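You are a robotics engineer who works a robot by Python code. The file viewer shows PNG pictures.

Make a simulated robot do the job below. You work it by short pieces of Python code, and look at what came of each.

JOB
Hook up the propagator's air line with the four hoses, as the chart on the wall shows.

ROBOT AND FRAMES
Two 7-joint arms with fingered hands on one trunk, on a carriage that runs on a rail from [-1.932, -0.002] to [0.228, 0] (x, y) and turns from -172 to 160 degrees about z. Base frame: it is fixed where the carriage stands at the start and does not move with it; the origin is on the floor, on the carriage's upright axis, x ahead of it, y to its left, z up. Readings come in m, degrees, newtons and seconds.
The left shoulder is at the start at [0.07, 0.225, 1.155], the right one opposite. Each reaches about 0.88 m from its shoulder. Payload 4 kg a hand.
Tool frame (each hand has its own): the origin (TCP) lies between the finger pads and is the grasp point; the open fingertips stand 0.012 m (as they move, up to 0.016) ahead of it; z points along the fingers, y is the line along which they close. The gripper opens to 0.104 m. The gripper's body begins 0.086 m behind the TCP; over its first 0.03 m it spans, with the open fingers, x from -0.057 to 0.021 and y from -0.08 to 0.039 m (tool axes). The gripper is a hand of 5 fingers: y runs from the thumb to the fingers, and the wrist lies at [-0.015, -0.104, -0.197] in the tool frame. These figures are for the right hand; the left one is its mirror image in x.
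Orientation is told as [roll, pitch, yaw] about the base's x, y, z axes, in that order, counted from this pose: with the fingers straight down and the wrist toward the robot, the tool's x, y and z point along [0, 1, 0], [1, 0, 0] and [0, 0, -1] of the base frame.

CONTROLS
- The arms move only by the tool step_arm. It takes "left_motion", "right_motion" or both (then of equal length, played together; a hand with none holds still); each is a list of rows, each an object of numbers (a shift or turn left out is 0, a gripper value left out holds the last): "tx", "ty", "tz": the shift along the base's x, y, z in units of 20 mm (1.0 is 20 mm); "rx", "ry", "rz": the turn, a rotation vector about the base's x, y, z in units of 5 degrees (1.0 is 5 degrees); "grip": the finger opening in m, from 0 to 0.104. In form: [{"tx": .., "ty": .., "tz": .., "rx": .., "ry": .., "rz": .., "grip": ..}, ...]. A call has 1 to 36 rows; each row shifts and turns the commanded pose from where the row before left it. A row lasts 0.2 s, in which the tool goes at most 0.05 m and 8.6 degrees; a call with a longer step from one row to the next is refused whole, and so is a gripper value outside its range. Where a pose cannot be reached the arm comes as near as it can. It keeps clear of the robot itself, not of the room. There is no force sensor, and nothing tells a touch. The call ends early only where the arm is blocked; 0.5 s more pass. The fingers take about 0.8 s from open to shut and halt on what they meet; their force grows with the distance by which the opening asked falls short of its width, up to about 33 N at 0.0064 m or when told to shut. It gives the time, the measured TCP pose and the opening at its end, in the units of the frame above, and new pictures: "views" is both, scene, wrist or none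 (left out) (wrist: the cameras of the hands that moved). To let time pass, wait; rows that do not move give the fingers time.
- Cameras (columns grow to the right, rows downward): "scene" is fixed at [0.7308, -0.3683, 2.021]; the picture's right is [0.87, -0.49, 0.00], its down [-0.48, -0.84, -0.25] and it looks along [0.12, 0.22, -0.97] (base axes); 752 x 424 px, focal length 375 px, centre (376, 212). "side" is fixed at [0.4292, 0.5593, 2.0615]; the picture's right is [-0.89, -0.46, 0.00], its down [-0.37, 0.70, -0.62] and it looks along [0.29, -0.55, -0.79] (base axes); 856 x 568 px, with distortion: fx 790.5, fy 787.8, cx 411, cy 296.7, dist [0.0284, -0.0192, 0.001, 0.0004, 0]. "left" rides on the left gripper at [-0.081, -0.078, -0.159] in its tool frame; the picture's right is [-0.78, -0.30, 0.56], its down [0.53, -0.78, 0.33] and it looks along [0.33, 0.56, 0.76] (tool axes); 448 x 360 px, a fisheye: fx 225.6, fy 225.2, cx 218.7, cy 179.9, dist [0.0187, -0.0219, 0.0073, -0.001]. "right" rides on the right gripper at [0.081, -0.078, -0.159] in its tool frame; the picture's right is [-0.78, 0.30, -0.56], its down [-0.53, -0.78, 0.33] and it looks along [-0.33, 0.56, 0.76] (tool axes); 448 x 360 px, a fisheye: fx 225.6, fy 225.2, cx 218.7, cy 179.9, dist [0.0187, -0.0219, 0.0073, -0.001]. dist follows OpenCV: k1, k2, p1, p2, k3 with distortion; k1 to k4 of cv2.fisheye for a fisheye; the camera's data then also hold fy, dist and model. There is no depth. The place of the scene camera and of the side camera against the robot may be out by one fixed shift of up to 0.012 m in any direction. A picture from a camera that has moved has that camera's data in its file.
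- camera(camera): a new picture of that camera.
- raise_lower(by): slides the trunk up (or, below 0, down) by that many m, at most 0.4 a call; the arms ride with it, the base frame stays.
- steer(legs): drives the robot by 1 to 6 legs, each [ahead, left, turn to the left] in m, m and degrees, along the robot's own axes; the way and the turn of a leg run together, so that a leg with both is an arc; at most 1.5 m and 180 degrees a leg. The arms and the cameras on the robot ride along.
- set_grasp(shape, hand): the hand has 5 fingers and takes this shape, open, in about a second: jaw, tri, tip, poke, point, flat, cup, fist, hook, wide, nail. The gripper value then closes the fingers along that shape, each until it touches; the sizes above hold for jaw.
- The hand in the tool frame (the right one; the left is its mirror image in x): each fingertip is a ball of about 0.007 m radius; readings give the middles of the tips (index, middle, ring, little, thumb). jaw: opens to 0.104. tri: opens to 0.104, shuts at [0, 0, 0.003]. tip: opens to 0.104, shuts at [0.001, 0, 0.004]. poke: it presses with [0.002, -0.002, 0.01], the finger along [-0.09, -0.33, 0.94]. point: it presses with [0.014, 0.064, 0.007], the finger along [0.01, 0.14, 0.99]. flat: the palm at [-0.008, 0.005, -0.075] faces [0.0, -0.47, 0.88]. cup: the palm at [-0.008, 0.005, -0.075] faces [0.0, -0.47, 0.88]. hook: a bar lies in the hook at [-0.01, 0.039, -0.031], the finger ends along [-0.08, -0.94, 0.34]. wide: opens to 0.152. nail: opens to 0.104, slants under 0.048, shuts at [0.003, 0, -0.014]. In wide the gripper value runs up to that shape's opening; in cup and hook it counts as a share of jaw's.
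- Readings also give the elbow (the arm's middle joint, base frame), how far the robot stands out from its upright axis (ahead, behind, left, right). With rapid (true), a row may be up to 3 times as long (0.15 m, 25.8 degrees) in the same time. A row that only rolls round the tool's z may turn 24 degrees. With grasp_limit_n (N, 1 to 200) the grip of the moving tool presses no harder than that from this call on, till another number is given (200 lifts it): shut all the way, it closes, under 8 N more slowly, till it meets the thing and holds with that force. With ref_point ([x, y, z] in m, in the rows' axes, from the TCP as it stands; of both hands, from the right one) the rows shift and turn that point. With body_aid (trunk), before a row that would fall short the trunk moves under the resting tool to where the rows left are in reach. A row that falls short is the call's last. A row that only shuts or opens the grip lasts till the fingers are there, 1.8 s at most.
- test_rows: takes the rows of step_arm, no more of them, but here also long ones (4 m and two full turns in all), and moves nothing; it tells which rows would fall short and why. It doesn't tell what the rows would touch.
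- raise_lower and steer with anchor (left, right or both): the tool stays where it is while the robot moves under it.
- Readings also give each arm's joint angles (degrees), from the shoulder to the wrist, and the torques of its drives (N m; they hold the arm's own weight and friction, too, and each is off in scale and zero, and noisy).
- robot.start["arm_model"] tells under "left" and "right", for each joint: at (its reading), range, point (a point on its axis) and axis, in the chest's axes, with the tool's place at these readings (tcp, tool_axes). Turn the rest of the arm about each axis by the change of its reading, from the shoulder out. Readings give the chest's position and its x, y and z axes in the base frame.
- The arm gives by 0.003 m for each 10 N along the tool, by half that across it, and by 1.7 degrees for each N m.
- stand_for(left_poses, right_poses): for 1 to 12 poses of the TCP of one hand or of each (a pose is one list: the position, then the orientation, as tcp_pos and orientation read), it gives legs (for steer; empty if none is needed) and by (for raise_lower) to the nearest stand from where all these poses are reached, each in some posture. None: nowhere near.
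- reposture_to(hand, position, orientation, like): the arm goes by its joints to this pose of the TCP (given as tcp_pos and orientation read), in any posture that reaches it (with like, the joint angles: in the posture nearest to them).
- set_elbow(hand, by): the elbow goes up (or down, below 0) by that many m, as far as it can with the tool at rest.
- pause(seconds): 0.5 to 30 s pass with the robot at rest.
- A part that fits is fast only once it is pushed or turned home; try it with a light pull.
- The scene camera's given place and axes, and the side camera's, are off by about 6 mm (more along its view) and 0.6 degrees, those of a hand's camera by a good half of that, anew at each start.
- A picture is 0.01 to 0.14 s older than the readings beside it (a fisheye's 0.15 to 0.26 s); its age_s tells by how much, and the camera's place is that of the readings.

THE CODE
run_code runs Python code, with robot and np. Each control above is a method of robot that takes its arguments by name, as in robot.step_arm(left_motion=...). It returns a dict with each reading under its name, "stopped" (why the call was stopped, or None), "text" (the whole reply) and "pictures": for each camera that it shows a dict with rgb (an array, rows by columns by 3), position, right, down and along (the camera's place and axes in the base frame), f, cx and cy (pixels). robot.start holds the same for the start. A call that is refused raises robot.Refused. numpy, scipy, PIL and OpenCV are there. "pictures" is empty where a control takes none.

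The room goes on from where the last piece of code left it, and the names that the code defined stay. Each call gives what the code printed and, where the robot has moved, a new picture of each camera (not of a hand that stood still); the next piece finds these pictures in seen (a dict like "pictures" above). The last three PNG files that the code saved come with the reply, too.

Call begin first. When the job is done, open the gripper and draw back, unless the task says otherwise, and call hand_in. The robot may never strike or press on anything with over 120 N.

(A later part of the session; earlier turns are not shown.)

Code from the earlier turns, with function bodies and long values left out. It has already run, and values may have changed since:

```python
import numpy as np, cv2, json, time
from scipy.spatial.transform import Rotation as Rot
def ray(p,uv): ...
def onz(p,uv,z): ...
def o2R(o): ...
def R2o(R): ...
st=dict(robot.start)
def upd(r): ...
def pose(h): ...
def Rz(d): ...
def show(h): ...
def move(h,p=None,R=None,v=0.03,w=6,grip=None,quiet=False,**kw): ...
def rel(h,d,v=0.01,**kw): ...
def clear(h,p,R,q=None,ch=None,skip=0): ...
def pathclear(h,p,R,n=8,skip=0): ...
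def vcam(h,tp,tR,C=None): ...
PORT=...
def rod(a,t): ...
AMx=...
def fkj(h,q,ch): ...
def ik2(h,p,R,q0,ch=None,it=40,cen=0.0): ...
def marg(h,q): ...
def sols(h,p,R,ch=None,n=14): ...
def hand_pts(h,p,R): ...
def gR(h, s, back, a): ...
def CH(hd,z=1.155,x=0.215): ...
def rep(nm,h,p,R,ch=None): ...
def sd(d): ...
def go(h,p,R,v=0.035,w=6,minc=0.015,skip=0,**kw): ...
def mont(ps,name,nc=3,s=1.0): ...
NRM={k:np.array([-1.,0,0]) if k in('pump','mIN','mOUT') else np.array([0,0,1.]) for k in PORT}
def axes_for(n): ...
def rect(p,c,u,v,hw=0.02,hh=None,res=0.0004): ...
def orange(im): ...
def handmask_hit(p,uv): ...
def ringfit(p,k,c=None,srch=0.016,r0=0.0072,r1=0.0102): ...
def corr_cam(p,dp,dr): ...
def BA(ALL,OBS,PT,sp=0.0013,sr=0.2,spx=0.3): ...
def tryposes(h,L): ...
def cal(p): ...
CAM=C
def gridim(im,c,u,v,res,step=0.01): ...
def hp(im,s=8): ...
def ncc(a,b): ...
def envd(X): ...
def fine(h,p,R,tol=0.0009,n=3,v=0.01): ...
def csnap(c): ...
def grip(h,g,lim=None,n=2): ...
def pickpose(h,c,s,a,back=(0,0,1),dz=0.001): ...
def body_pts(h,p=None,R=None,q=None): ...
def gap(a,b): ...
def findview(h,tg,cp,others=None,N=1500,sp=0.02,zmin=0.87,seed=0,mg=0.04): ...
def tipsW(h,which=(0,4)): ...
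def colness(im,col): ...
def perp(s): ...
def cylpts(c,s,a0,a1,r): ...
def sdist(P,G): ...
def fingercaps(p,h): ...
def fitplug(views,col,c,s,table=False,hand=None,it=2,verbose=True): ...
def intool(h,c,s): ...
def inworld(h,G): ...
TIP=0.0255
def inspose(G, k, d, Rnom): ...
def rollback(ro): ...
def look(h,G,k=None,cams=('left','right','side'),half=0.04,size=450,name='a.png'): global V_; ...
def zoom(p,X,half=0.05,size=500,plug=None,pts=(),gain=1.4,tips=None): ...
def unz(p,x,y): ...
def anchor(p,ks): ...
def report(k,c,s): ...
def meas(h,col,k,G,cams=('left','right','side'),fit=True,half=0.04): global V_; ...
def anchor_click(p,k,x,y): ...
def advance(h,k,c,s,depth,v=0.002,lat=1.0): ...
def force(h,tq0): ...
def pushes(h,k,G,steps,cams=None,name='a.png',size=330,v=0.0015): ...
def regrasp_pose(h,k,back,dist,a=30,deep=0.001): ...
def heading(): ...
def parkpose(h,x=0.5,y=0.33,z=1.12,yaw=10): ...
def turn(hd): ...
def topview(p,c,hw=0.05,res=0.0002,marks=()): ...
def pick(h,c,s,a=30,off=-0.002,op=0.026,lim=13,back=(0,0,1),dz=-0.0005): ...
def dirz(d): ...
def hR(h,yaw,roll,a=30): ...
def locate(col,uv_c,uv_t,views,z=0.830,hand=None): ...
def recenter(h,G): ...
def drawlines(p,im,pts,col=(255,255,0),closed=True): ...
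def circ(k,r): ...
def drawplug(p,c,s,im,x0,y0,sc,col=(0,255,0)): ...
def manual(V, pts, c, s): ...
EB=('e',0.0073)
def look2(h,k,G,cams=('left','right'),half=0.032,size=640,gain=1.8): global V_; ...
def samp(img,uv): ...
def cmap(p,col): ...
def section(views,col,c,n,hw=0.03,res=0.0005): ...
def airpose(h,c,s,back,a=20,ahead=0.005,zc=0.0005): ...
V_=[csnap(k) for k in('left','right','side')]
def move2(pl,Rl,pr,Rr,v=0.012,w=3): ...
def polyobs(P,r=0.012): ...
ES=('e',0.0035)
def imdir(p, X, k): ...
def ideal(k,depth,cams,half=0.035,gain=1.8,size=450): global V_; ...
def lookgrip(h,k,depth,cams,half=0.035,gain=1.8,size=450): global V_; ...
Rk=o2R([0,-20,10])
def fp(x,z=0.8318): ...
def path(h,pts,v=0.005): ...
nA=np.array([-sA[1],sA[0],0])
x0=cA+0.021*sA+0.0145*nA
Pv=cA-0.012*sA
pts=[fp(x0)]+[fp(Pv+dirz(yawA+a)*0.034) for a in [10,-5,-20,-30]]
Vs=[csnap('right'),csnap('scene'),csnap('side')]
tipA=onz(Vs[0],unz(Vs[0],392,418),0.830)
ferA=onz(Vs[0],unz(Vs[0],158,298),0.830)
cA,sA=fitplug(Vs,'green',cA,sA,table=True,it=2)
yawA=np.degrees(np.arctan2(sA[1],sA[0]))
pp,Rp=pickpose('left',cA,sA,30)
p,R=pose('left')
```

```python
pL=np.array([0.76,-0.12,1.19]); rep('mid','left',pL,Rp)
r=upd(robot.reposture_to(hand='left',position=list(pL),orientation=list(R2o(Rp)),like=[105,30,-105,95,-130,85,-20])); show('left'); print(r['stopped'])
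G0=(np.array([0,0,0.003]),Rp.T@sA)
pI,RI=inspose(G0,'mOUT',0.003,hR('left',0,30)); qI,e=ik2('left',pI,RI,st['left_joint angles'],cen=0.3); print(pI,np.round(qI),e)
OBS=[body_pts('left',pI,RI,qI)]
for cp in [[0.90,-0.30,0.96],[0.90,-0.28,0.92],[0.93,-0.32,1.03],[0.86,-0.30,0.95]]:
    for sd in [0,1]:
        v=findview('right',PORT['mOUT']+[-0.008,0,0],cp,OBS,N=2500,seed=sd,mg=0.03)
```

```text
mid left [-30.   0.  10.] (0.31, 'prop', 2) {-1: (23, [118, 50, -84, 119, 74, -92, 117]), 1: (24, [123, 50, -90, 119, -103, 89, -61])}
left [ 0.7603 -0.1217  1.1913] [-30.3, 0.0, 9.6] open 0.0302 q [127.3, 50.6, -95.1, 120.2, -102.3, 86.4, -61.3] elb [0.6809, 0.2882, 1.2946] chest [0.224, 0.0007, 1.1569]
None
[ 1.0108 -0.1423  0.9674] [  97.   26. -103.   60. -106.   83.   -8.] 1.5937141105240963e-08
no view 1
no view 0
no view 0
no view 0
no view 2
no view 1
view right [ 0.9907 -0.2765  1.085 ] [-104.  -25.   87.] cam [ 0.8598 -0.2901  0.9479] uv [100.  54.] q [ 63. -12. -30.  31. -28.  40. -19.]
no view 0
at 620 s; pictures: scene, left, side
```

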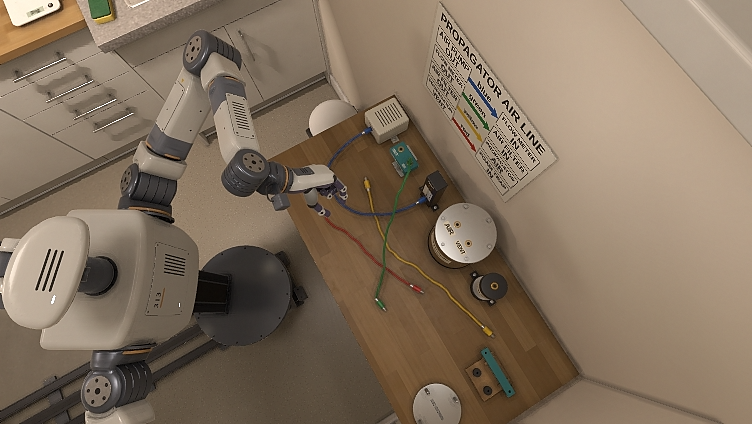

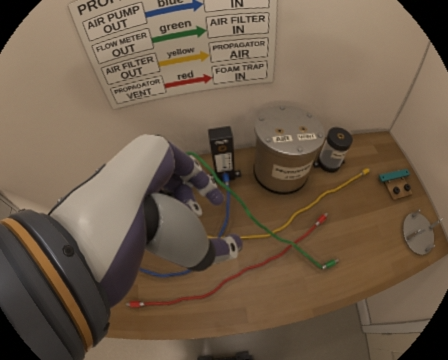

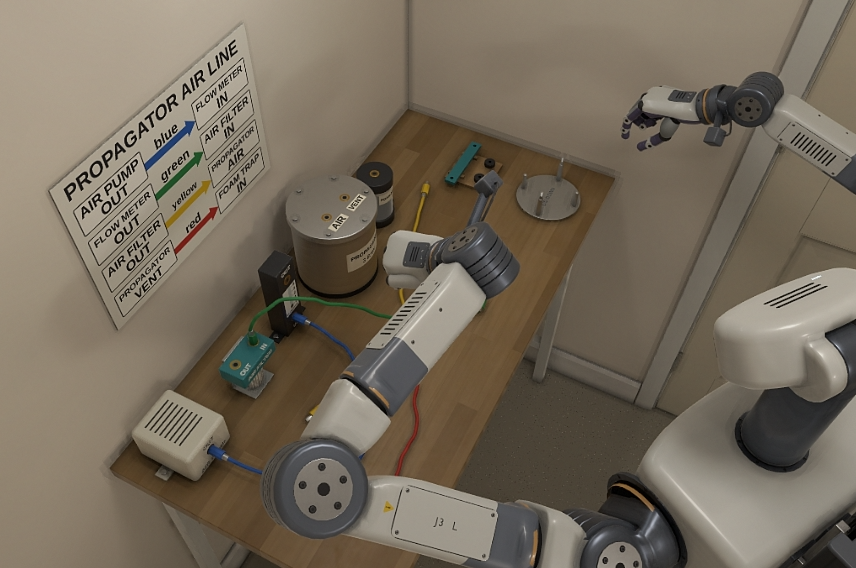

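```python
def bodyat(h,p,R,q,ch):
    X,r=hand_pts(h,p,R); P=fkj(h,np.array(q,float),ch)[2]
    A=np.vstack([np.linspace(P[1],P[3],6),np.linspace(P[3],P[5],7)]); return np.vstack([X,A]),np.r_[r,np.full(13,0.06)]
def los(c,tg,obs,stop=0.03):
    L=np.linalg.norm(tg-c); X=c+(tg-c)*np.linspace(0.1,1-stop/L,14)[:,None]
    E=envd(X); e=min(E[k].min() for k in E)
    return min(e,min(gap((X,np.zeros(len(X))),o) for o in obs))
def findview2(h,tg,want,axis,obs,ch,box,N=6000,mg=0.03,zmin=0.865,seed=0,q0s=None,top=4,minax=30):
    # want: direction that the view must resolve; axis: the port's outward normal
    g=np.random.default_rng(seed); tg=np.array(tg,float); c0,M=CAM[h]; cand=[]; vc=vcam(h,np.zeros(3),np.eye(3)); box=np.array(box,float)
    for i in range(N):
        c=g.uniform(box[0],box[1]); L=np.linalg.norm(tg-c); dw=(tg-c)/L
        if abs(dw@axis)>np.cos(np.radians(minax)) or -dw@axis<0.1: continue
        w=np.array(want,float); e=np.cross(dw,axis); e/=np.linalg.norm(e)
        score=abs(e@w)/L
        uv=np.array([g.uniform(40,300),g.uniform(35,325)])
        if np.hypot(*(uv-[219,180]))>195: continue
        if h=='left': uv[0]=437-uv[0]
        if any(handmask_hit({'cam':h},uv+d) for d in([0,0],[22,0],[-22,0],[0,22],[0,-22])): continue
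        dt=ray(vc,uv)[1]; Rn=o2R([0,-25,0]); R=Rot.align_vectors([dw],[Rn@dt])[0].as_matrix()@Rn; R=Rot.from_rotvec(dw*g.uniform(-2,2)).as_matrix()@R
        p=c-R@c0; X,r=hand_pts(h,p,R)
        if (X[:,2]-r).min()<zmin or min(gap((X,r),o) for o in obs)<mg or clear(h,p,R)[0]<0.025 or los(c,tg,obs)<0.004: continue
        cand.append((-score,p,R,c,uv))
    cand.sort(key=lambda t:t[0]); out=[]
    for s,p,R,c,uv in cand[:250]:
        for q0 in q0s or [st[h+'_joint angles']]:
            q,e=ik2(h,p,R,q0,ch,cen=0.3)
            if e<1e-3 and marg(h,q)>10 and q[3]>22 and min(gap(bodyat(h,p,R,q,ch),o) for o in obs)>mg and clear(h,p,R,q,ch)[0]>0.02:
                print('view',len(out),round(-s,2),np.round(p,3),np.round(R2o(R)),'cam',np.round(c,3),'uv',np.round(uv),'q',np.round(q)); out.append((p,R,q)); break
        if len(out)>=top: break
    print(len(cand),'candidates'); return out
VW={}
for hd,ro in [(-30,30),(-22,35),(-15,45)]:
    ch=CH(hd,x=0.225); pI,RI=inspose(G0,'mOUT',0.003,hR('left',0,ro)); qI,e=ik2('left',pI,RI,st['left_joint angles'],ch,cen=0.3); print(hd,ro,np.round(qI),e)
    VW[hd]=findview2('right',PORT['mOUT']+[-0.006,0,0],[0,0,1],NRM['mOUT'],[bodyat('left',pI,RI,qI,ch)],ch,[[0.78,-0.42,0.88],[1.02,-0.22,1.12]],N=12000)
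```

```text
-30 30 [  97.   27. -103.   61. -106.   83.   -8.] 1.5842906436561176e-08
view 0 3.36 [ 0.948 -0.306  1.074] [-119.   -0.   75.] cam [ 0.835 -0.356  0.93 ] uv [194.  37.] q [ 50.  -7. -25.  52. -49.  33. -35.]
view 1 3.24 [ 0.897 -0.302  1.079] [-119.  -19.   83.] cam [ 0.797 -0.315  0.918] uv [106.  39.] q [ 40.  -8. -19.  64. -44.  36. -25.]
view 2 3.17 [ 0.932 -0.263  0.919] [ 42.  51. -81.] cam [ 0.903 -0.349  1.086] uv [ 92. 288.] q [ 78.  -3. -75.  39.  75. -58. 120.]
view 3 3.15 [ 0.919 -0.275  1.051] [-109.  -10.   97.] cam [ 0.806 -0.344  0.915] uv [117. 111.] q [ 58.   5. -51.  50. -19.  44. -23.]
172 candidates
-22 35 [  95.   15. -100.   51. -104.   79.  -12.] 2.6460219398253372e-08
view 0 4.22 [ 1.045 -0.259  1.053] [-96.   8.  84.] cam [ 0.892 -0.332  0.969] uv [219.  70.] q [ 80.   2. -84.  30.   4.  26. -25.]
view 1 4.17 [ 0.959 -0.264  1.101] [-121.  -12.   90.] cam [ 0.867 -0.31   0.941] uv [113.  36.] q [ 50.  -3. -18.  53. -44.  43. -28.]
view 2 3.78 [ 0.976 -0.267  1.056] [-105.    5.   68.] cam [ 0.823 -0.299  0.947] uv [207.  68.] q [ 63.  15. -66.  69. -53.  -9.  10.]
view 3 3.77 [ 0.972 -0.252  1.058] [-96. -15.  91.] cam [ 0.828 -0.304  0.945] uv [126. 110.] q [ 64.  15. -60.  58.  -7.  25. -14.]
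222 candidates
-15 45 [  92.    8.  -95.   45. -102.   71.  -15.] 1.0679596980451128e-07
view 0 4.52 [ 0.968 -0.243  1.091] [-112.  -19.   82.] cam [ 0.851 -0.256  0.943] uv [99. 61.] q [ 40.  -1. -14.  71. -57.  24. -10.]
view 1 4.36 [ 1.085 -0.218  1.093] [-92.  19.  84.] cam [ 0.924 -0.303  1.039] uv [206.  39.] q [  94.    4. -112.   30.   11.   21.  -10.]
view 2 4.22 [ 1.045 -0.259  1.053] [-96.   8.  84.] cam [ 0.892 -0.332  0.969] uv [219.  70.] q [ 79.  18. -85.  48.  10.  17. -30.]
view 3 4.18 [ 1.032 -0.264  1.091] [-96.   2.  77.] cam [ 0.873 -0.311  0.998] uv [183.  37.] q [ 75.  21. -73.  60.  -7.   3. -17.]
341 candidates
at 620 s; pictures: none, as the robot has not moved
```

```python
pv,Rv,qv=VW[-22][0]
pr=np.array([0.80,-0.60,1.17]); Rr=Rz(-10)@Rv
rep('pre','right',pr,Rr)
go('right',pr,Rr)
go('left',pp+[0,0,0.20],Rp); go('left',pp+[0,0,0.04],Rp,v=0.02,grip=0.026)
Vs=[csnap('left'),csnap('scene'),csnap('side')]
c2,s2=fitplug([Vs[0]],'green',cA,sA,table=True,it=2,hand='left')
mont([zoom(p,cA,0.04,450,(cA,sA)) for p in Vs],'a.png',3)
```

```text
pre right [-96.   8.  74.] (0.117, 'rwall', 13) {1: (30, [77, 43, -61, 63, -35, 37, 11]), -1: (20, [60, 23, -8, 63, 92, -60, -152])}
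right [ 0.7997 -0.6014  1.1684] [-96.6, 7.8, 74.1] open 0.02 q [69.1, 38.2, -41.5, 62.6, 125.0, -44.5, -159.8] elb [0.2997, -0.532, 1.0687] chest [0.2235, 0.0012, 1.1547]
   err mm [-0.3 -1.4 -1.6] deg [ 0.14 -0.3   0.37]
left [ 0.7438 -0.3584  1.0324] [-29.7, -0.2, 9.5] open 0.0302 q [107.0, 11.2, -103.7, 92.6, -120.7, 78.3, -43.0] elb [0.6978, 0.0439, 1.2476] chest [0.224, 0.0001, 1.1563]
   err mm [-2.5  0.2 -1.2] deg [ 0.33 -0.15 -0.13]
left [ 0.7493 -0.3583  0.8715] [-30.1, 0.1, 10.0] open 0.0258 q [92.0, 8.4, -113.2, 88.9, -136.9, 71.4, -31.8] elb [0.7063, 0.0184, 1.156] chest [0.2241, 0.0001, 1.1563]
   err mm [ 3.   0.3 -2.1] deg [-0.12  0.08  0.37]
plug green [ 0.7474 -0.3633  0.83  ] [ 0.2187 -0.9758  0.    ] tip [ 0.753  -0.3881  0.83  ]
at 629 s; pictures: scene, right, left, side, a.png
```

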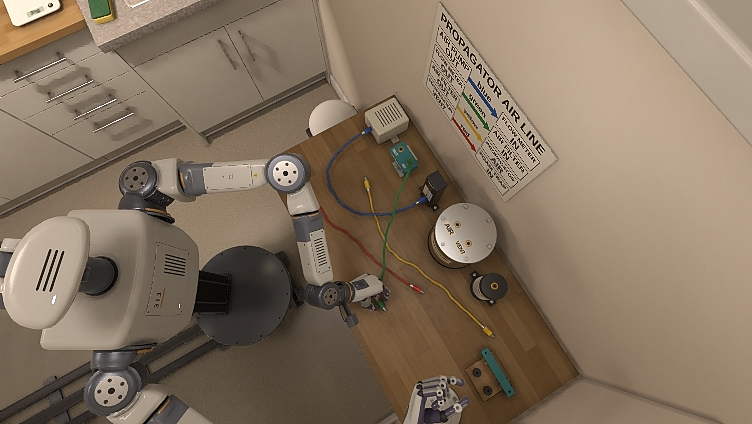

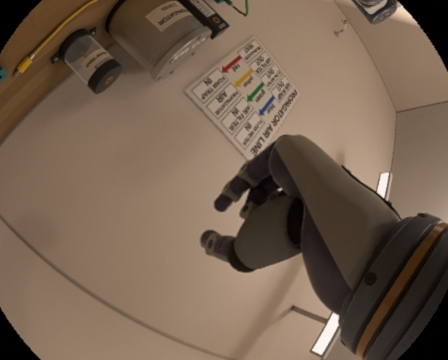

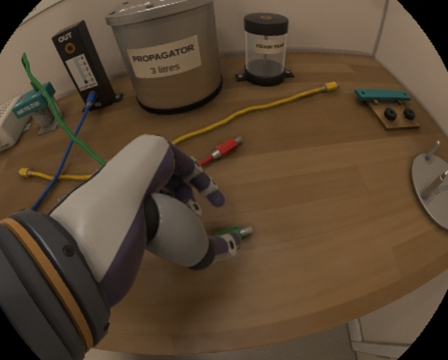

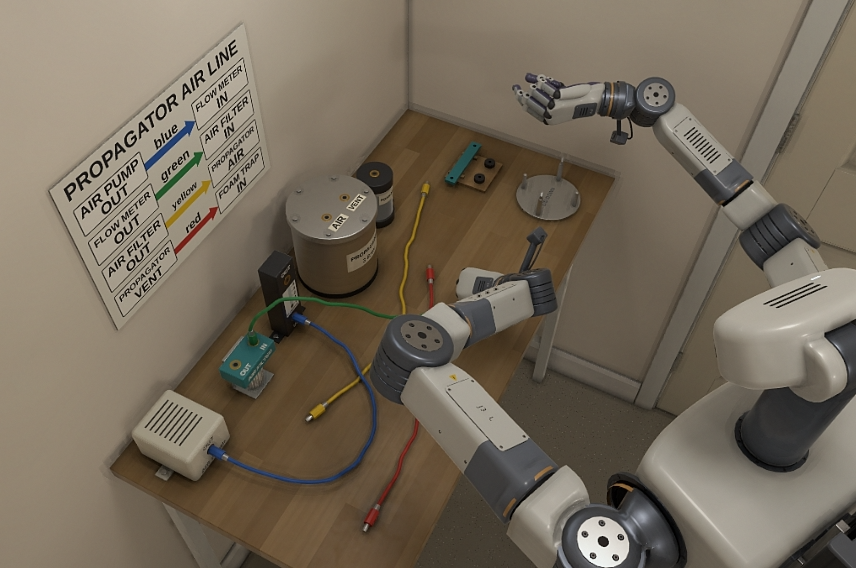

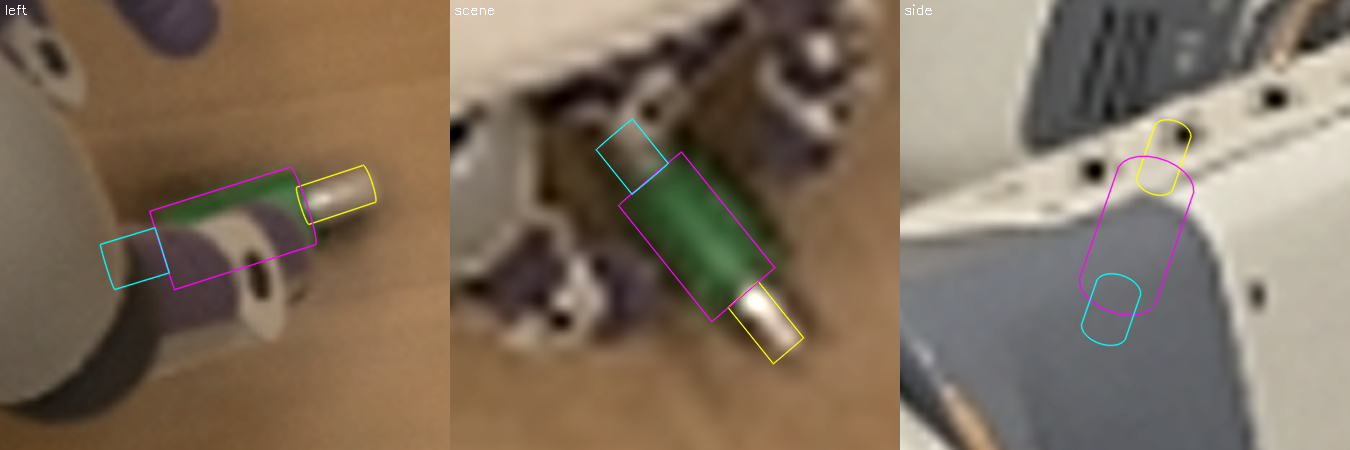

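```python
r=upd(robot.reposture_to(hand='right',position=list(pr),orientation=list(R2o(Rr)),like=[77,43,-61,63,-35,37,11])); show('right')
G=pick('left',cA+[0.0003,-0.0005,0],sA,off=-0.004,lim=14)
rel('left',[0.004,0.004,0.03],v=0.006)
G=recenter('left',G)
c,s=look('left',G,cams=('left','scene'),size=600)
```

```text
right [ 0.7998 -0.6003  1.171 ] [-96.4, 8.1, 73.7] open 0.02 q [81.2, 44.6, -68.3, 63.1, -27.4, 36.2, 7.7] elb [0.2811, -0.548, 1.1239] chest [0.223, 0.0003, 1.1559]
fine left [ 0.7454 -0.3544  0.8434] err [-0.5  0.8 -0.7] [-0.1  0.3 -0. ] q [89.3, 7.9, -115.0, 87.9, -139.7, 70.0, -29.9]
fine left [ 0.7455 -0.3536  0.8319] err [-0.4  1.6 -0.2] [-0.  -0.5 -0. ] q [88.2, 7.3, -115.8, 87.0, -141.2, 69.8, -29.2]
left opening 0.0083 tips [0.0001, 0.0105, 0.0045] [0.0078, -0.0027, -0.0565] [-0.0032, -0.0144, 0.0026]
left opening 0.0087 tips [-0.0062, 0.011, 0.0039] [0.0084, -0.0023, -0.059] [-0.0011, -0.0119, 0.0033]
left [ 0.7455 -0.3556  0.833 ] [-30.1, -0.4, 9.6] open 0.0087 q [88.1, 7.2, -115.8, 86.9, -141.2, 69.7, -29.2] elb [0.7017, 0.0156, 1.1378] chest [0.2222, 0.0016, 1.1552]
at 642 s; pictures: scene, left, side, a.png
```

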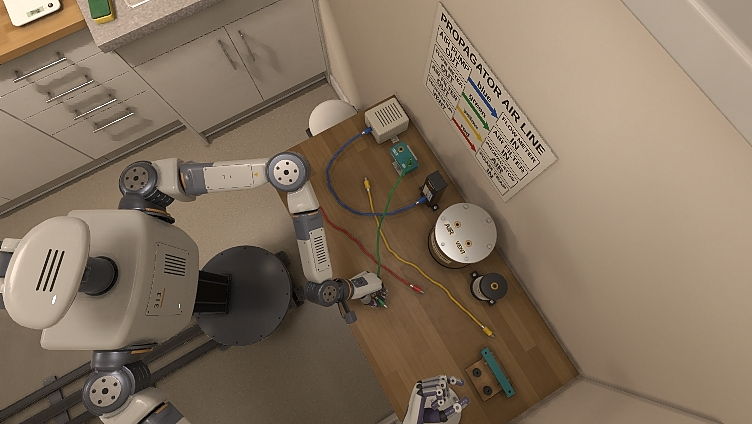

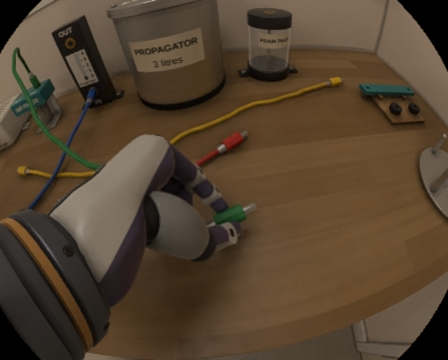

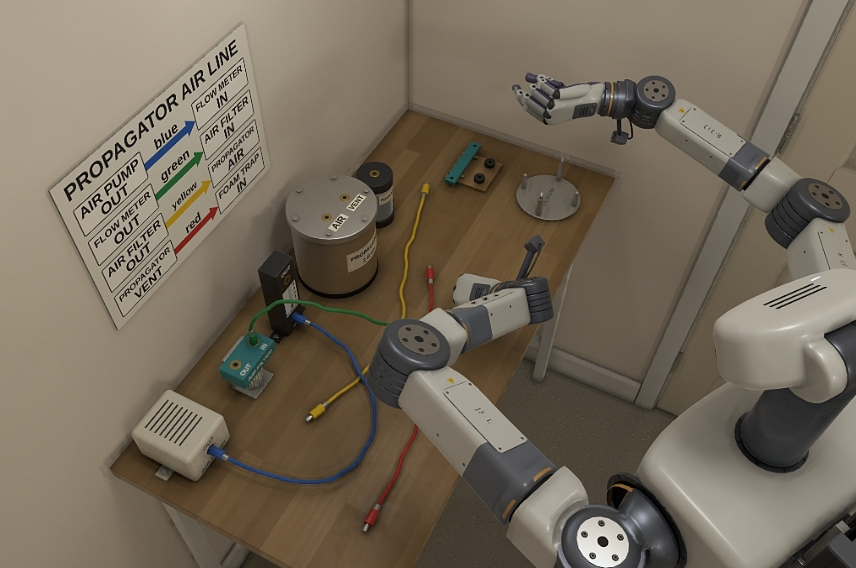

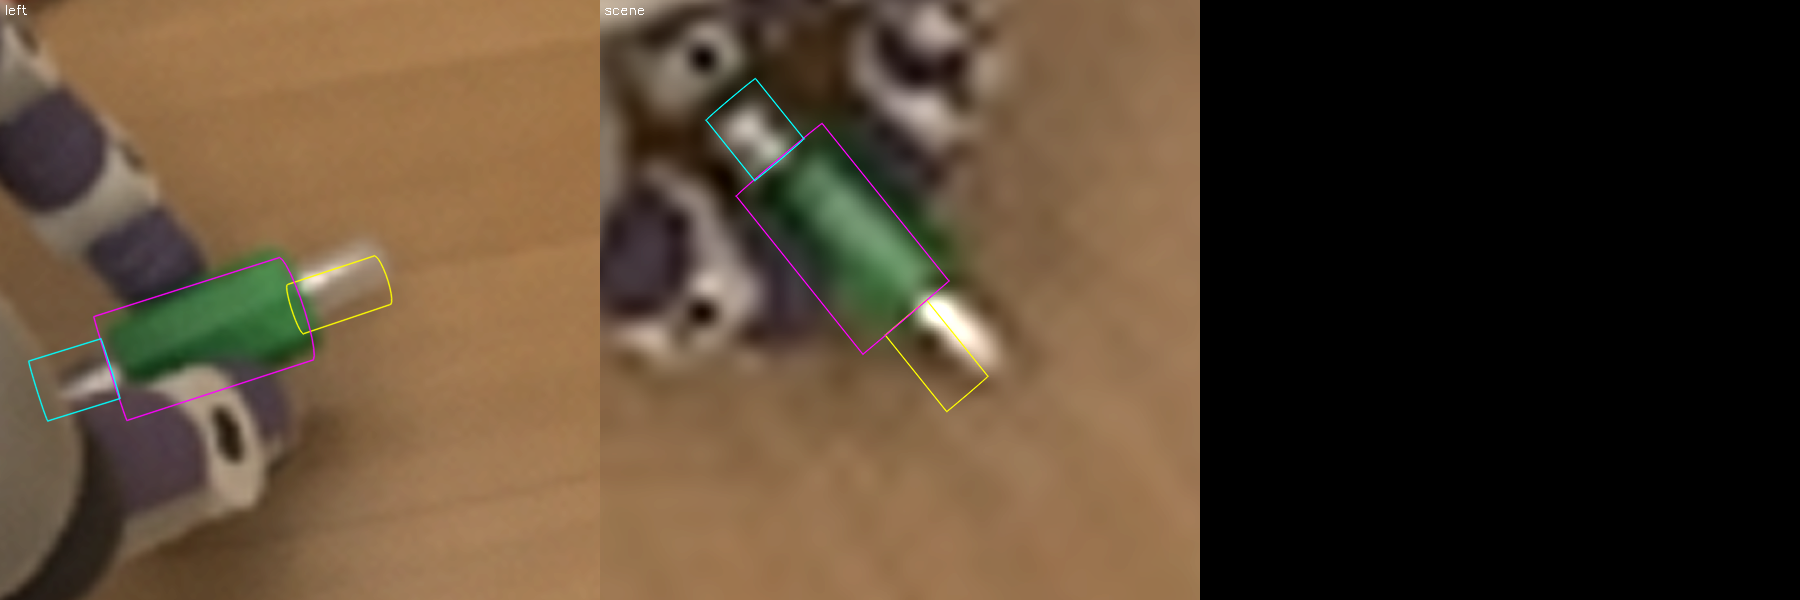

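```python
print(st['left_fingertips'][0],st['left_fingertips'][4],st['left_opening'])
go('left',[0.82,-0.31,0.91],hR('left',-60,5),v=0.015,w=4)
go('left',[0.90,-0.21,0.95],hR('left',-25,20),v=0.015,w=4)
print(st['left_fingertips'][0],st['left_fingertips'][4],st['left_opening'])
c,s=look('left',G,cams=('left','scene'),size=600)
```

```text
[-0.0007, 0.0118, 0.0044] [-0.0039, -0.0127, 0.0036] 0.0087
left [ 0.8194 -0.311   0.9101] [-29.8, 5.3, 30.4] open 0.0087 q [94.2, 13.2, -108.5, 84.1, -126.6, 79.4, -28.4] elb [0.7188, 0.0467, 1.1744] chest [0.2233, -0.0004, 1.1547]
   err mm [-0.6 -1.   0.1] deg [0.02 0.36 0.38]
left [ 0.9013 -0.2097  0.9512] [-30.1, 19.8, 64.7] open 0.0072 q [95.7, 24.9, -101.4, 80.6, -114.3, 87.8, -13.2] elb [0.7331, 0.1114, 1.1817] chest [0.2239, 0.0007, 1.1536]
   err mm [1.3 0.3 1.2] deg [ 0.14 -0.17 -0.27]
[-0.001, 0.0119, 0.0046] [-0.0016, -0.0128, 0.0035] 0.0072
at 646 s; pictures: scene, left, side, a.png
```

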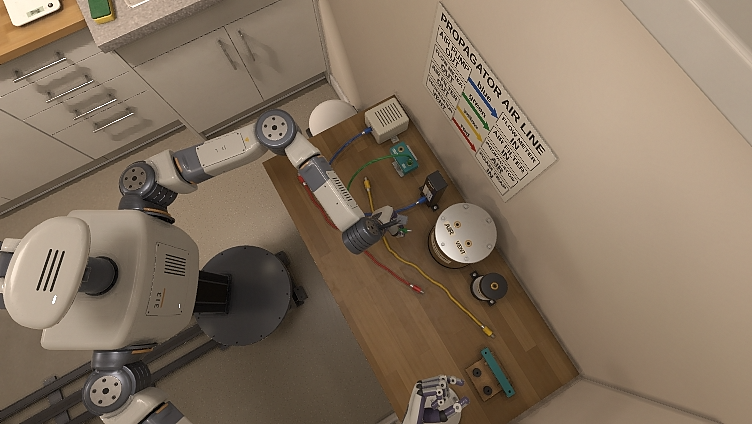

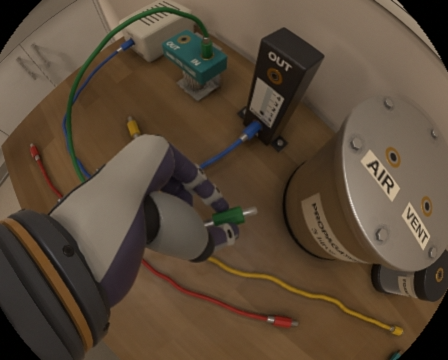

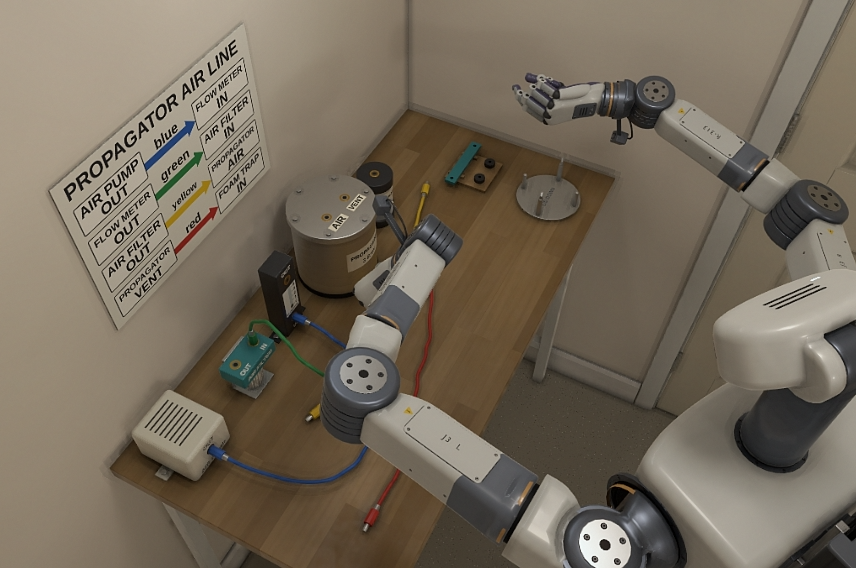

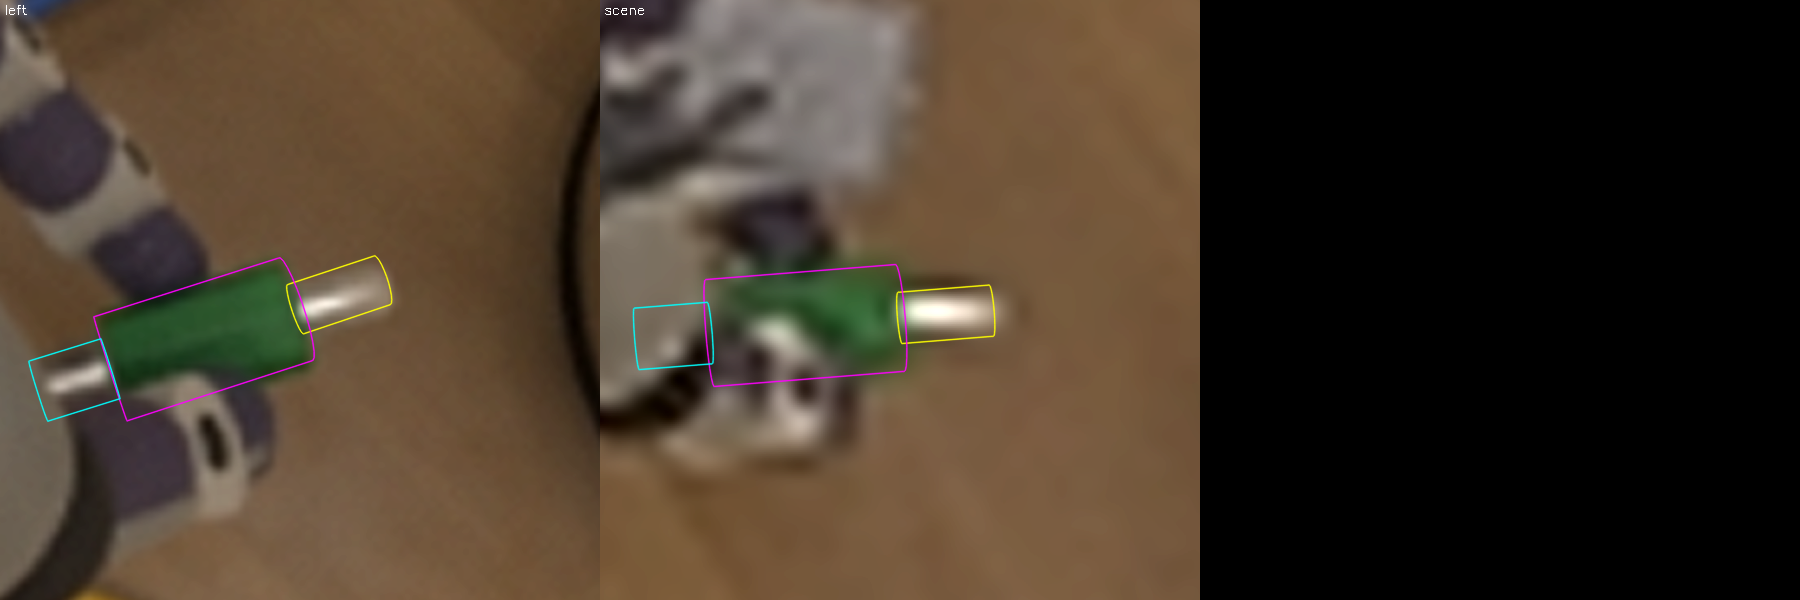

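```python
pI,RI=inspose(G,'mOUT',0.04,hR('left',0,36))
go('left',pI,RI,v=0.015,w=4)
r=upd(robot.steer(legs=[[0,0,9]],anchor='left')); print(r['stopped'],heading()); show('left'); show('right')
pI,RI=inspose(G,'mOUT',0.012,hR('left',0,36)); move('left',pI,RI,v=0.008)
pv2=pv+[-0.008,-0.004,0.008]
go('right',[0.96,-0.38,1.12],Rv); 
q,e=ik2('right',pv2,Rv,st['right_joint angles']); print(np.round(q),e,gap(body_pts('right',pv2,Rv,q),body_pts('left')),clear('right',pv2,Rv,q))
go('right',pv2,Rv,v=0.02)
c,s=look2('left','mOUT',G)
```

```text
left [ 0.9708 -0.1436  0.9641] [-29.9, 35.6, 90.3] open 0.0079 q [93.5, 33.4, -95.3, 74.6, -110.2, 84.9, 0.8] elb [0.7365, 0.1648, 1.1701] chest [0.224, 0.0006, 1.1536]
   err mm [ 0.6 -2.1 -3.2] deg [0.4  0.18 0.21]
None -20.645902996321983
left [ 0.9714 -0.1413  0.9655] [-30.0, 35.9, 90.4] open 0.0079 q [92.6, 18.0, -94.3, 62.6, -109.8, 83.1, -4.4] elb [0.7068, 0.1538, 1.1679] chest [0.2238, 0.0004, 1.1536]
right [ 0.8876 -0.5005  1.1698] [-96.4, 8.1, 82.8] open 0.02 q [80.4, 44.5, -66.9, 63.3, -29.1, 36.4, 8.7] elb [0.3671, -0.5343, 1.1177] chest [0.2238, 0.0004, 1.1536]
left [ 0.9984 -0.1413  0.9661] [-29.9, 36.0, 90.2] open 0.0079 q [92.3, 15.1, -93.8, 53.4, -109.1, 81.1, -11.1] elb [0.7042, 0.1364, 1.1662] chest [0.2241, 0.0005, 1.1536]
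   err mm [ 0.2  0.2 -1.2] deg [-0.    0.18  0.11]
right [ 0.9617 -0.3784  1.1198] [-96.5, 8.0, 83.7] open 0.02 q [77.1, 29.5, -68.6, 60.5, -32.2, 24.8, 6.3] elb [0.438, -0.4826, 1.0954] chest [0.2237, 0.0004, 1.1536]
   err mm [ 1.7  1.6 -0.2] deg [ 0.01 -0.15 -0.04]
[ 74.   7. -63.  39. -34.  24.  -5.] 0.00013020656350672935 0.046857774298853835 (0.033, 'prop', 4)
right [ 1.0334 -0.2627  1.0636] [-96.5, 8.0, 83.7] open 0.02 q [73.5, 7.5, -64.1, 41.2, -33.5, 22.6, -4.6] elb [0.509, -0.3767, 1.0653] chest [0.2237, 0.0003, 1.1536]
   err mm [-3.9  0.   2.5] deg [ 0.01 -0.15 -0.04]
tip rel port mm [-11.3   0.9   0.3] depth -11.3 angle 0.2 s [ 1.      0.0001 -0.0032]
at 656 s; pictures: scene, right, left, side, a.png
```

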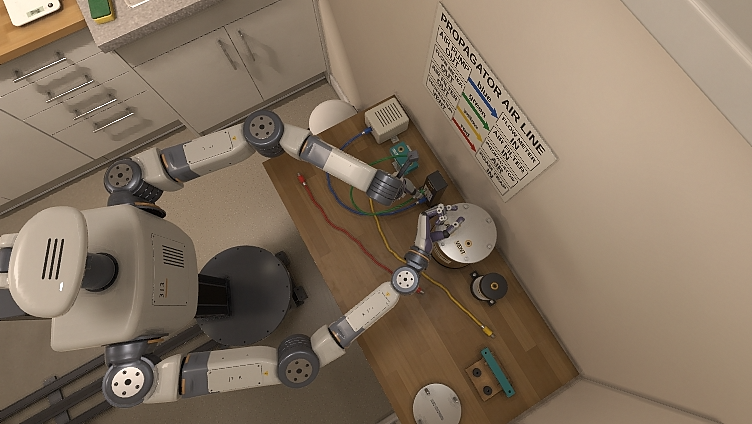

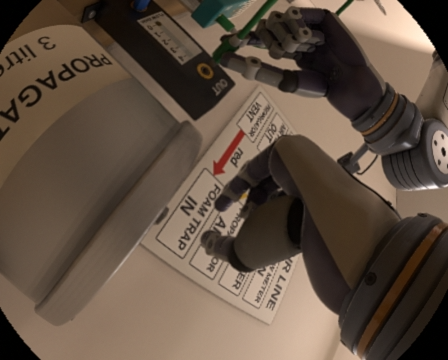

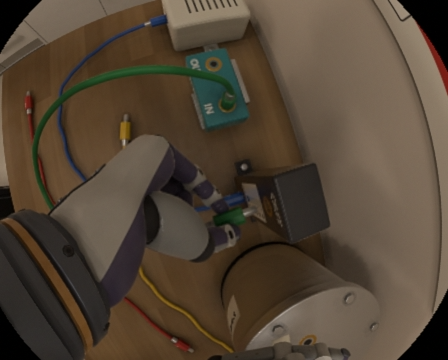

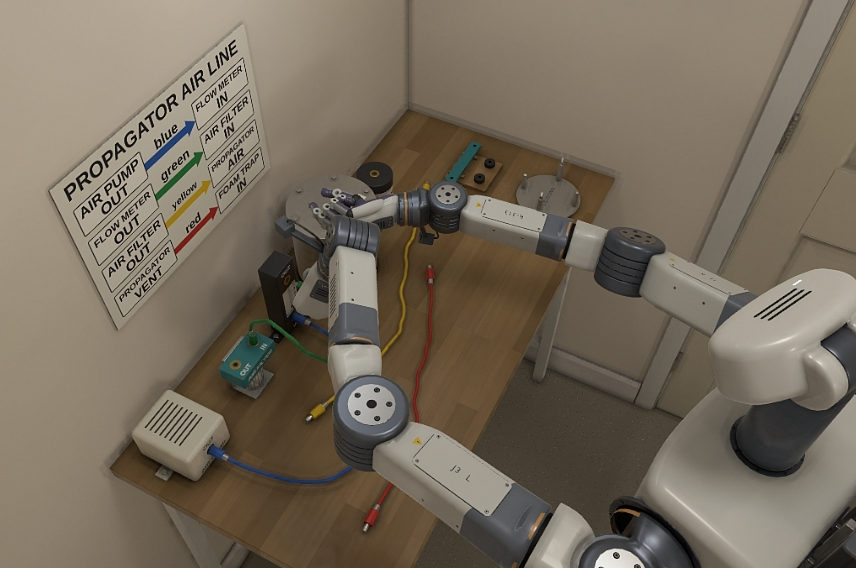

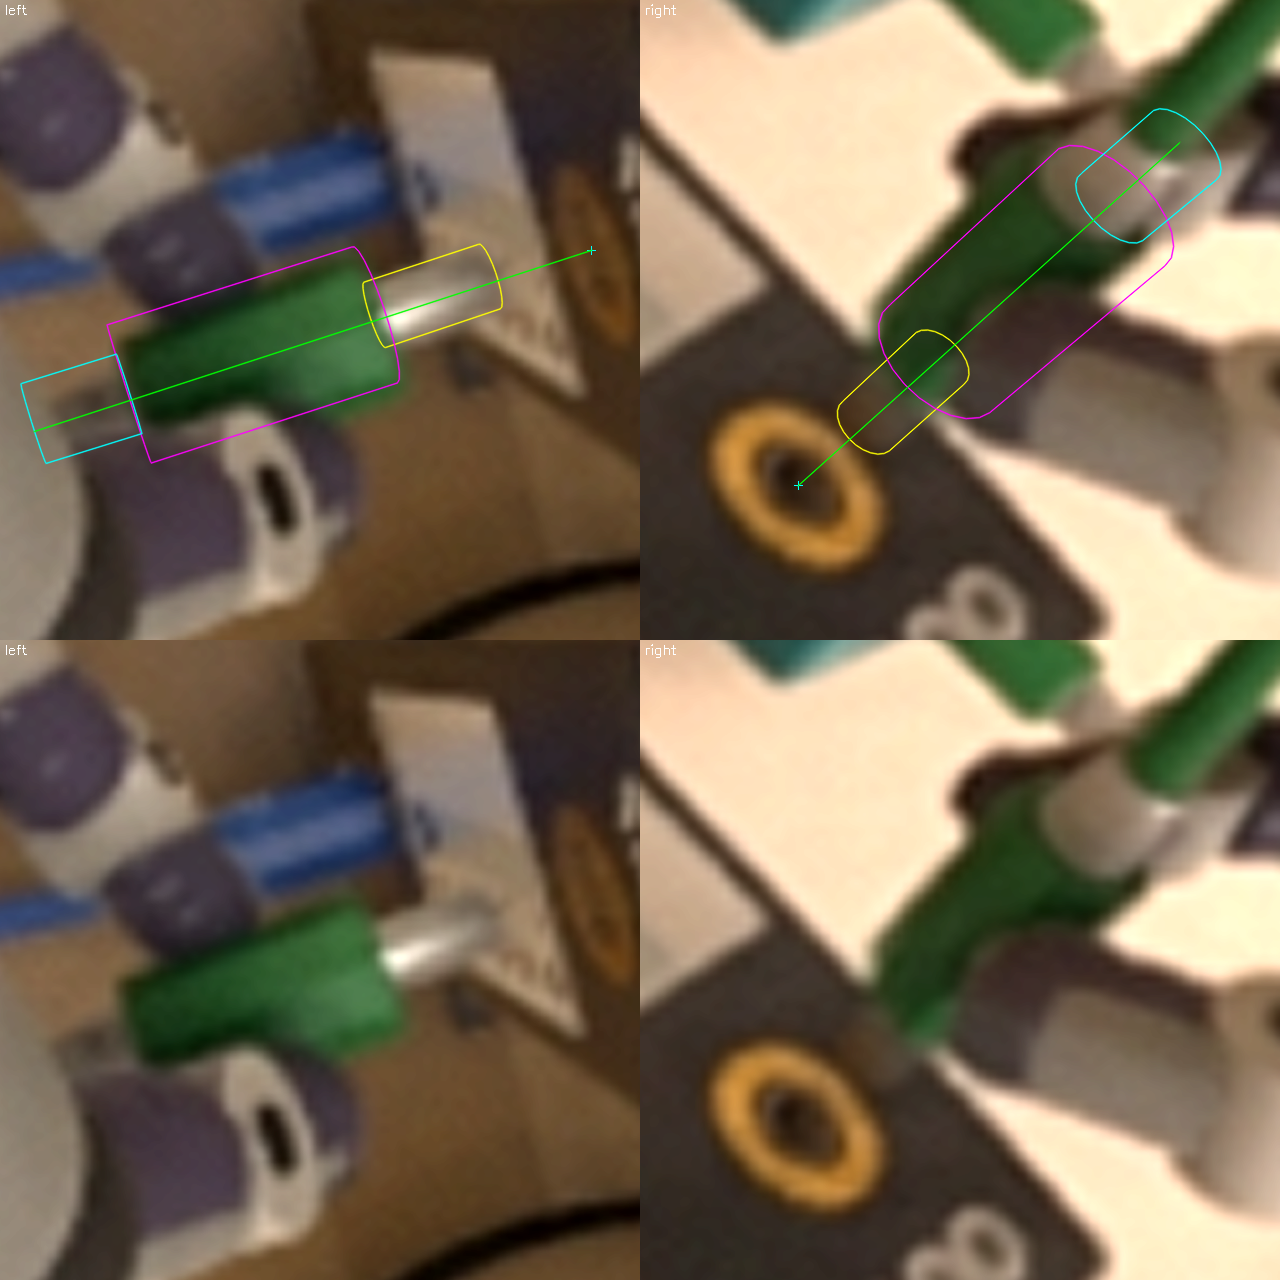

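```python
print(EB,ES)
c1,s1=manual(V_,[(0,490,280,TIP),(0,372,325,0.013),(0,135,335,EB),(0,340,262,EB),(0,395,393,EB),(1,228,422,TIP),(1,452,180,-0.013),(1,518,132,-0.023),(1,240,305,EB),(1,370,165,EB),(1,500,255,EB)],c,s)
report('mOUT',c1,s1)
m=c+s*0.008
mont([zoom(p,m,0.032,640,(c1,s1),[PORT['mOUT']],gain=2.2) for p in V_],'a.png',2)
```

```text
('e', 0.0073) ('e', 0.0035)
manual [ 1.0035 -0.1443  0.9642] [0.9977 0.0435 0.0529] tip [ 1.0289 -0.1432  0.9655] res 0.83
tip rel port mm [-11.9   0.4   0.3] depth -11.9 angle 3.9 s [0.9977 0.0435 0.0529]
at 656 s; pictures: a.png
```

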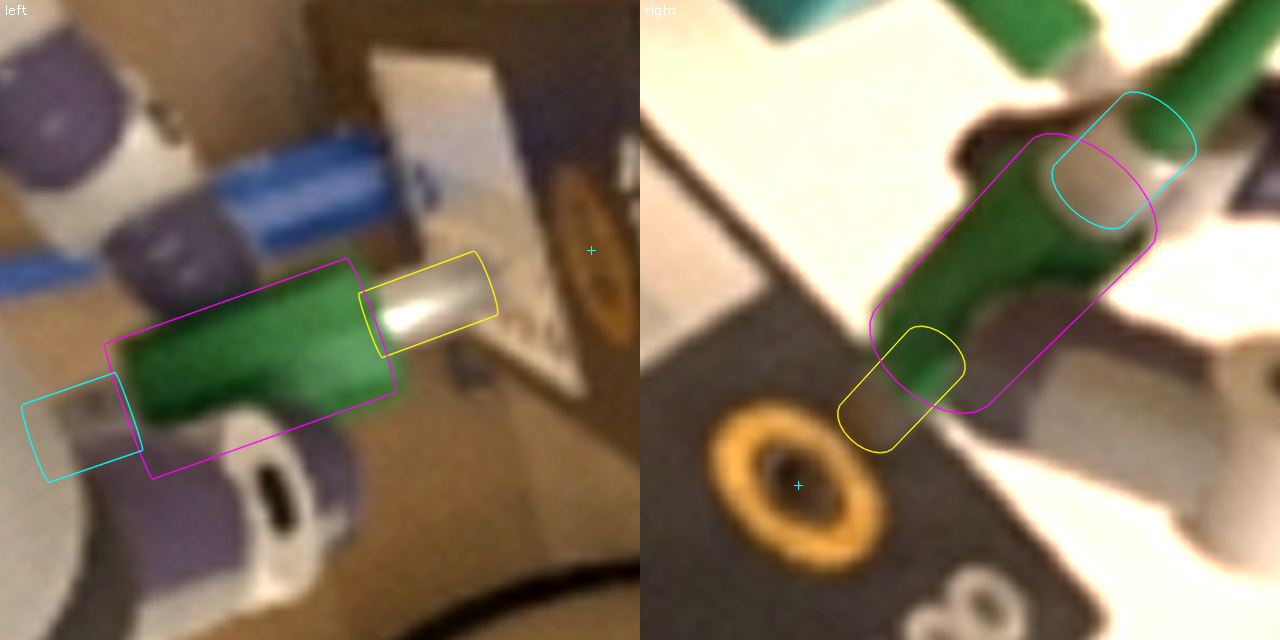

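```python
G=intool('left',c1+s1*0.0005,s1)
pI,RI=inspose(G,'mOUT',0.0025,pose('left')[1])
move('left',pI,RI,v=0.003,w=2)
c,s=look2('left','mOUT',G,gain=2.2)
```

```text
left [ 1.007  -0.1399  0.9684] [-26.5, 35.8, 89.8] open 0.0085 q [92.2, 13.2, -92.6, 46.9, -106.5, 81.1, -18.6] elb [0.702, 0.1228, 1.167] chest [0.224, 0.0007, 1.1536]
   err mm [-1.1 -0.2 -0.5] deg [-0.2  -0.27  0.21]
tip rel port mm [-3.6 -0.1 -0.4] depth -3.6 angle 0.3 s [1.     0.0037 0.0047]
at 657 s; pictures: scene, left, side, a.png
```

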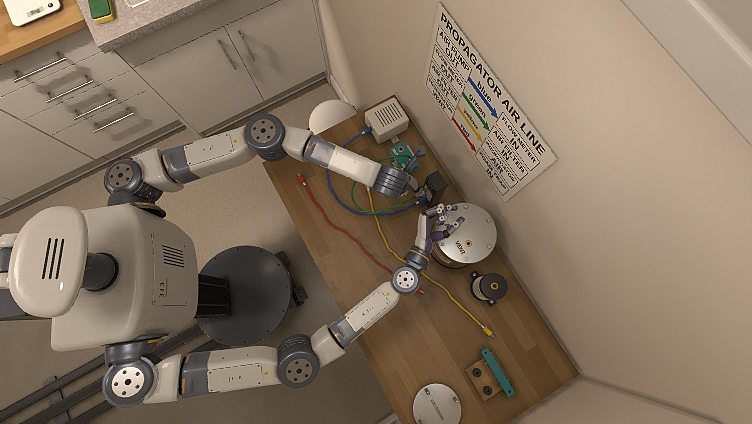

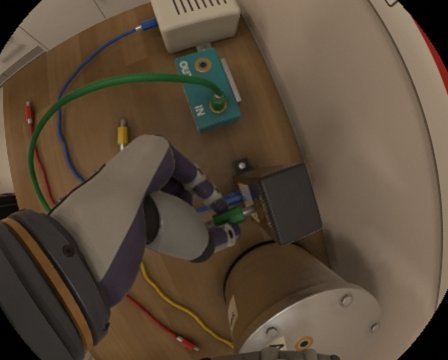

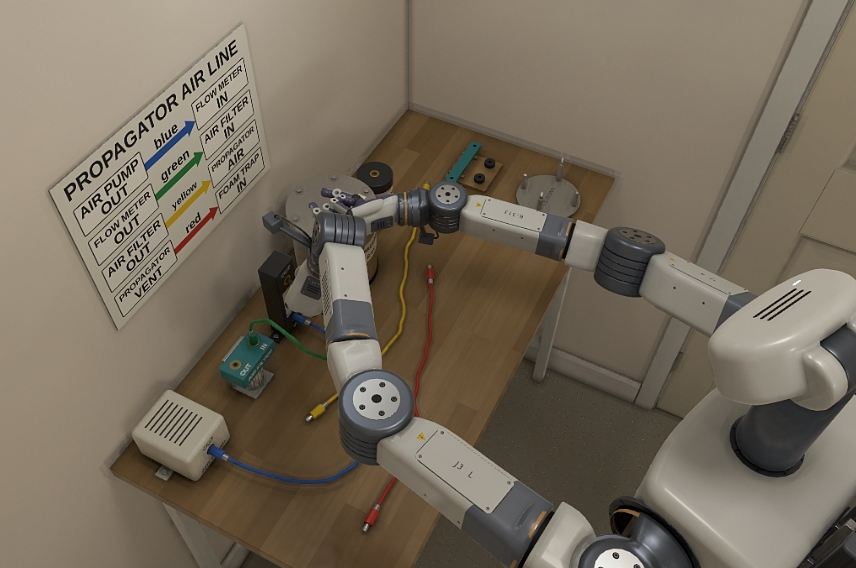

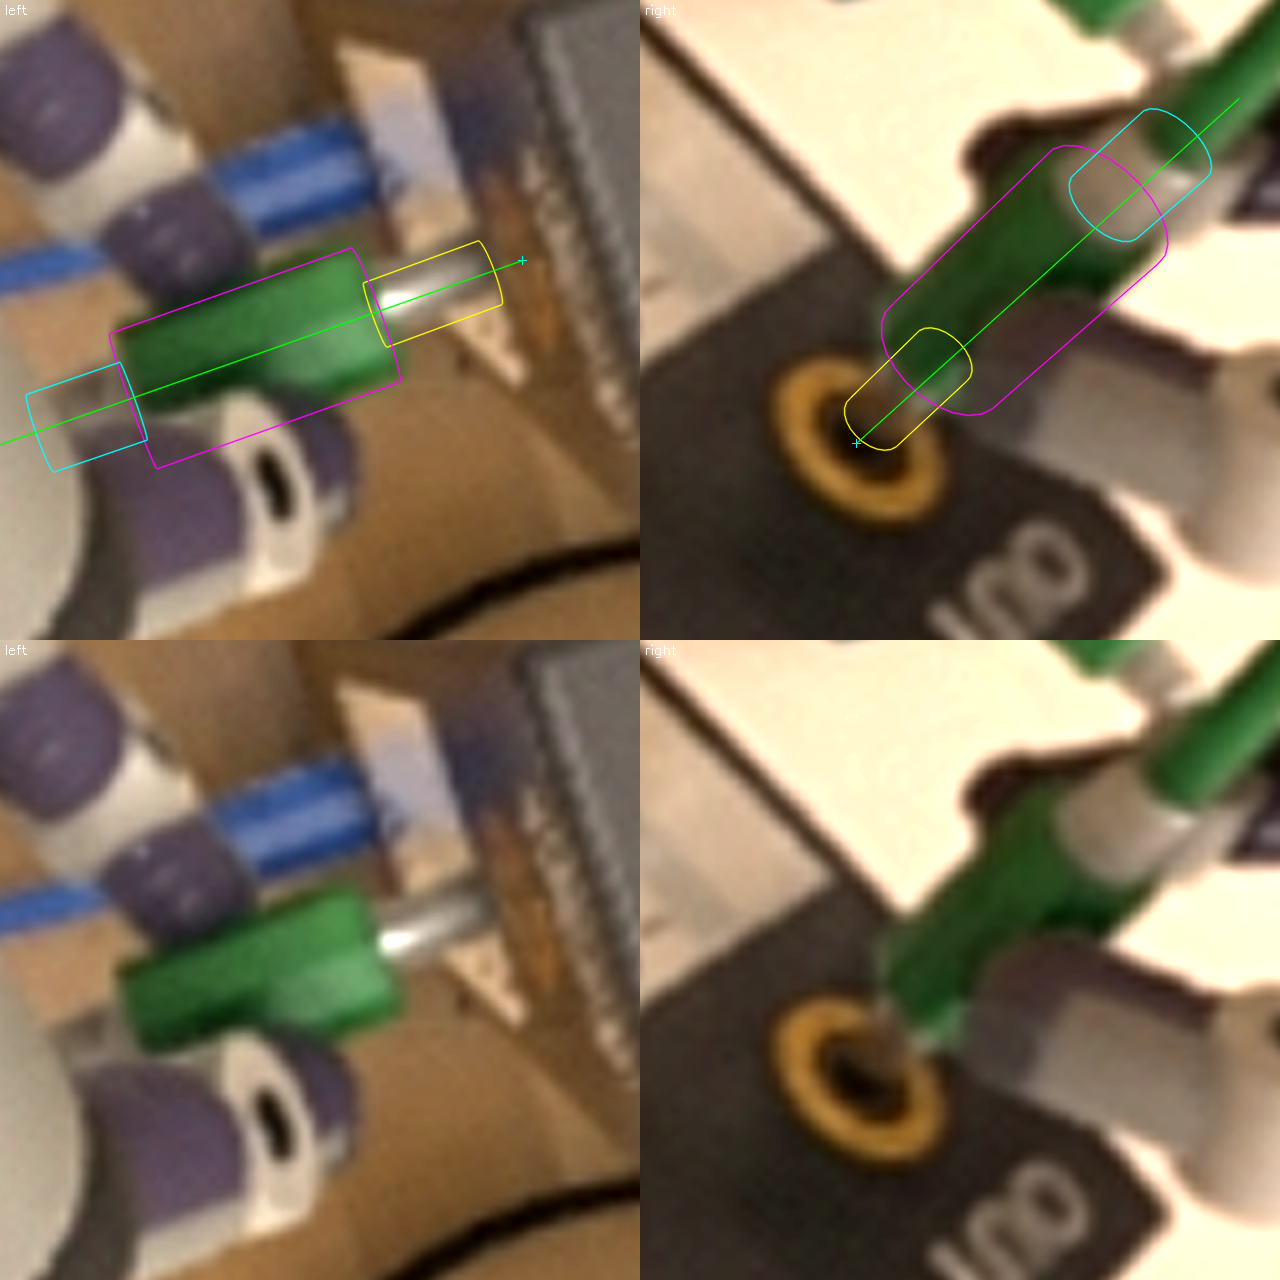

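```python
pushes('left','mOUT',G,[np.array([0.001,0,0.0013]),0.003,0.004,0.003],size=400)
```

```text
step [0.001  0.     0.0013] nominal tip [-2.9  0.4  1.3] F [ 0.3  0.5 -0.3] open 0.0085 [-0.0011, 0.0116, 0.0033] [-0.0015, -0.0131, 0.0034]
step 0.003 nominal tip [-2.  -0.8  0.2] F [ 3.9 -0.3 -0.2] open 0.0085 [-0.0008, 0.0113, 0.0046] [-0.0015, -0.0131, 0.0034]
step 0.004 nominal tip [ 4.  -2.8 -0.6] F [ 1.8  1.8 -1. ] open 0.0067 [-0.0008, 0.0074, 0.0038] [-0.0051, -0.0122, 0.0022]
step 0.003 nominal tip [ 4.8 -1.2  1.9] F [ 4.   0.3 -0.6] open 0.0067 [-0.0009, 0.0102, 0.0034] [-0.0009, -0.0112, 0.0032]
at 662 s; pictures: scene, left, side, a.png
```

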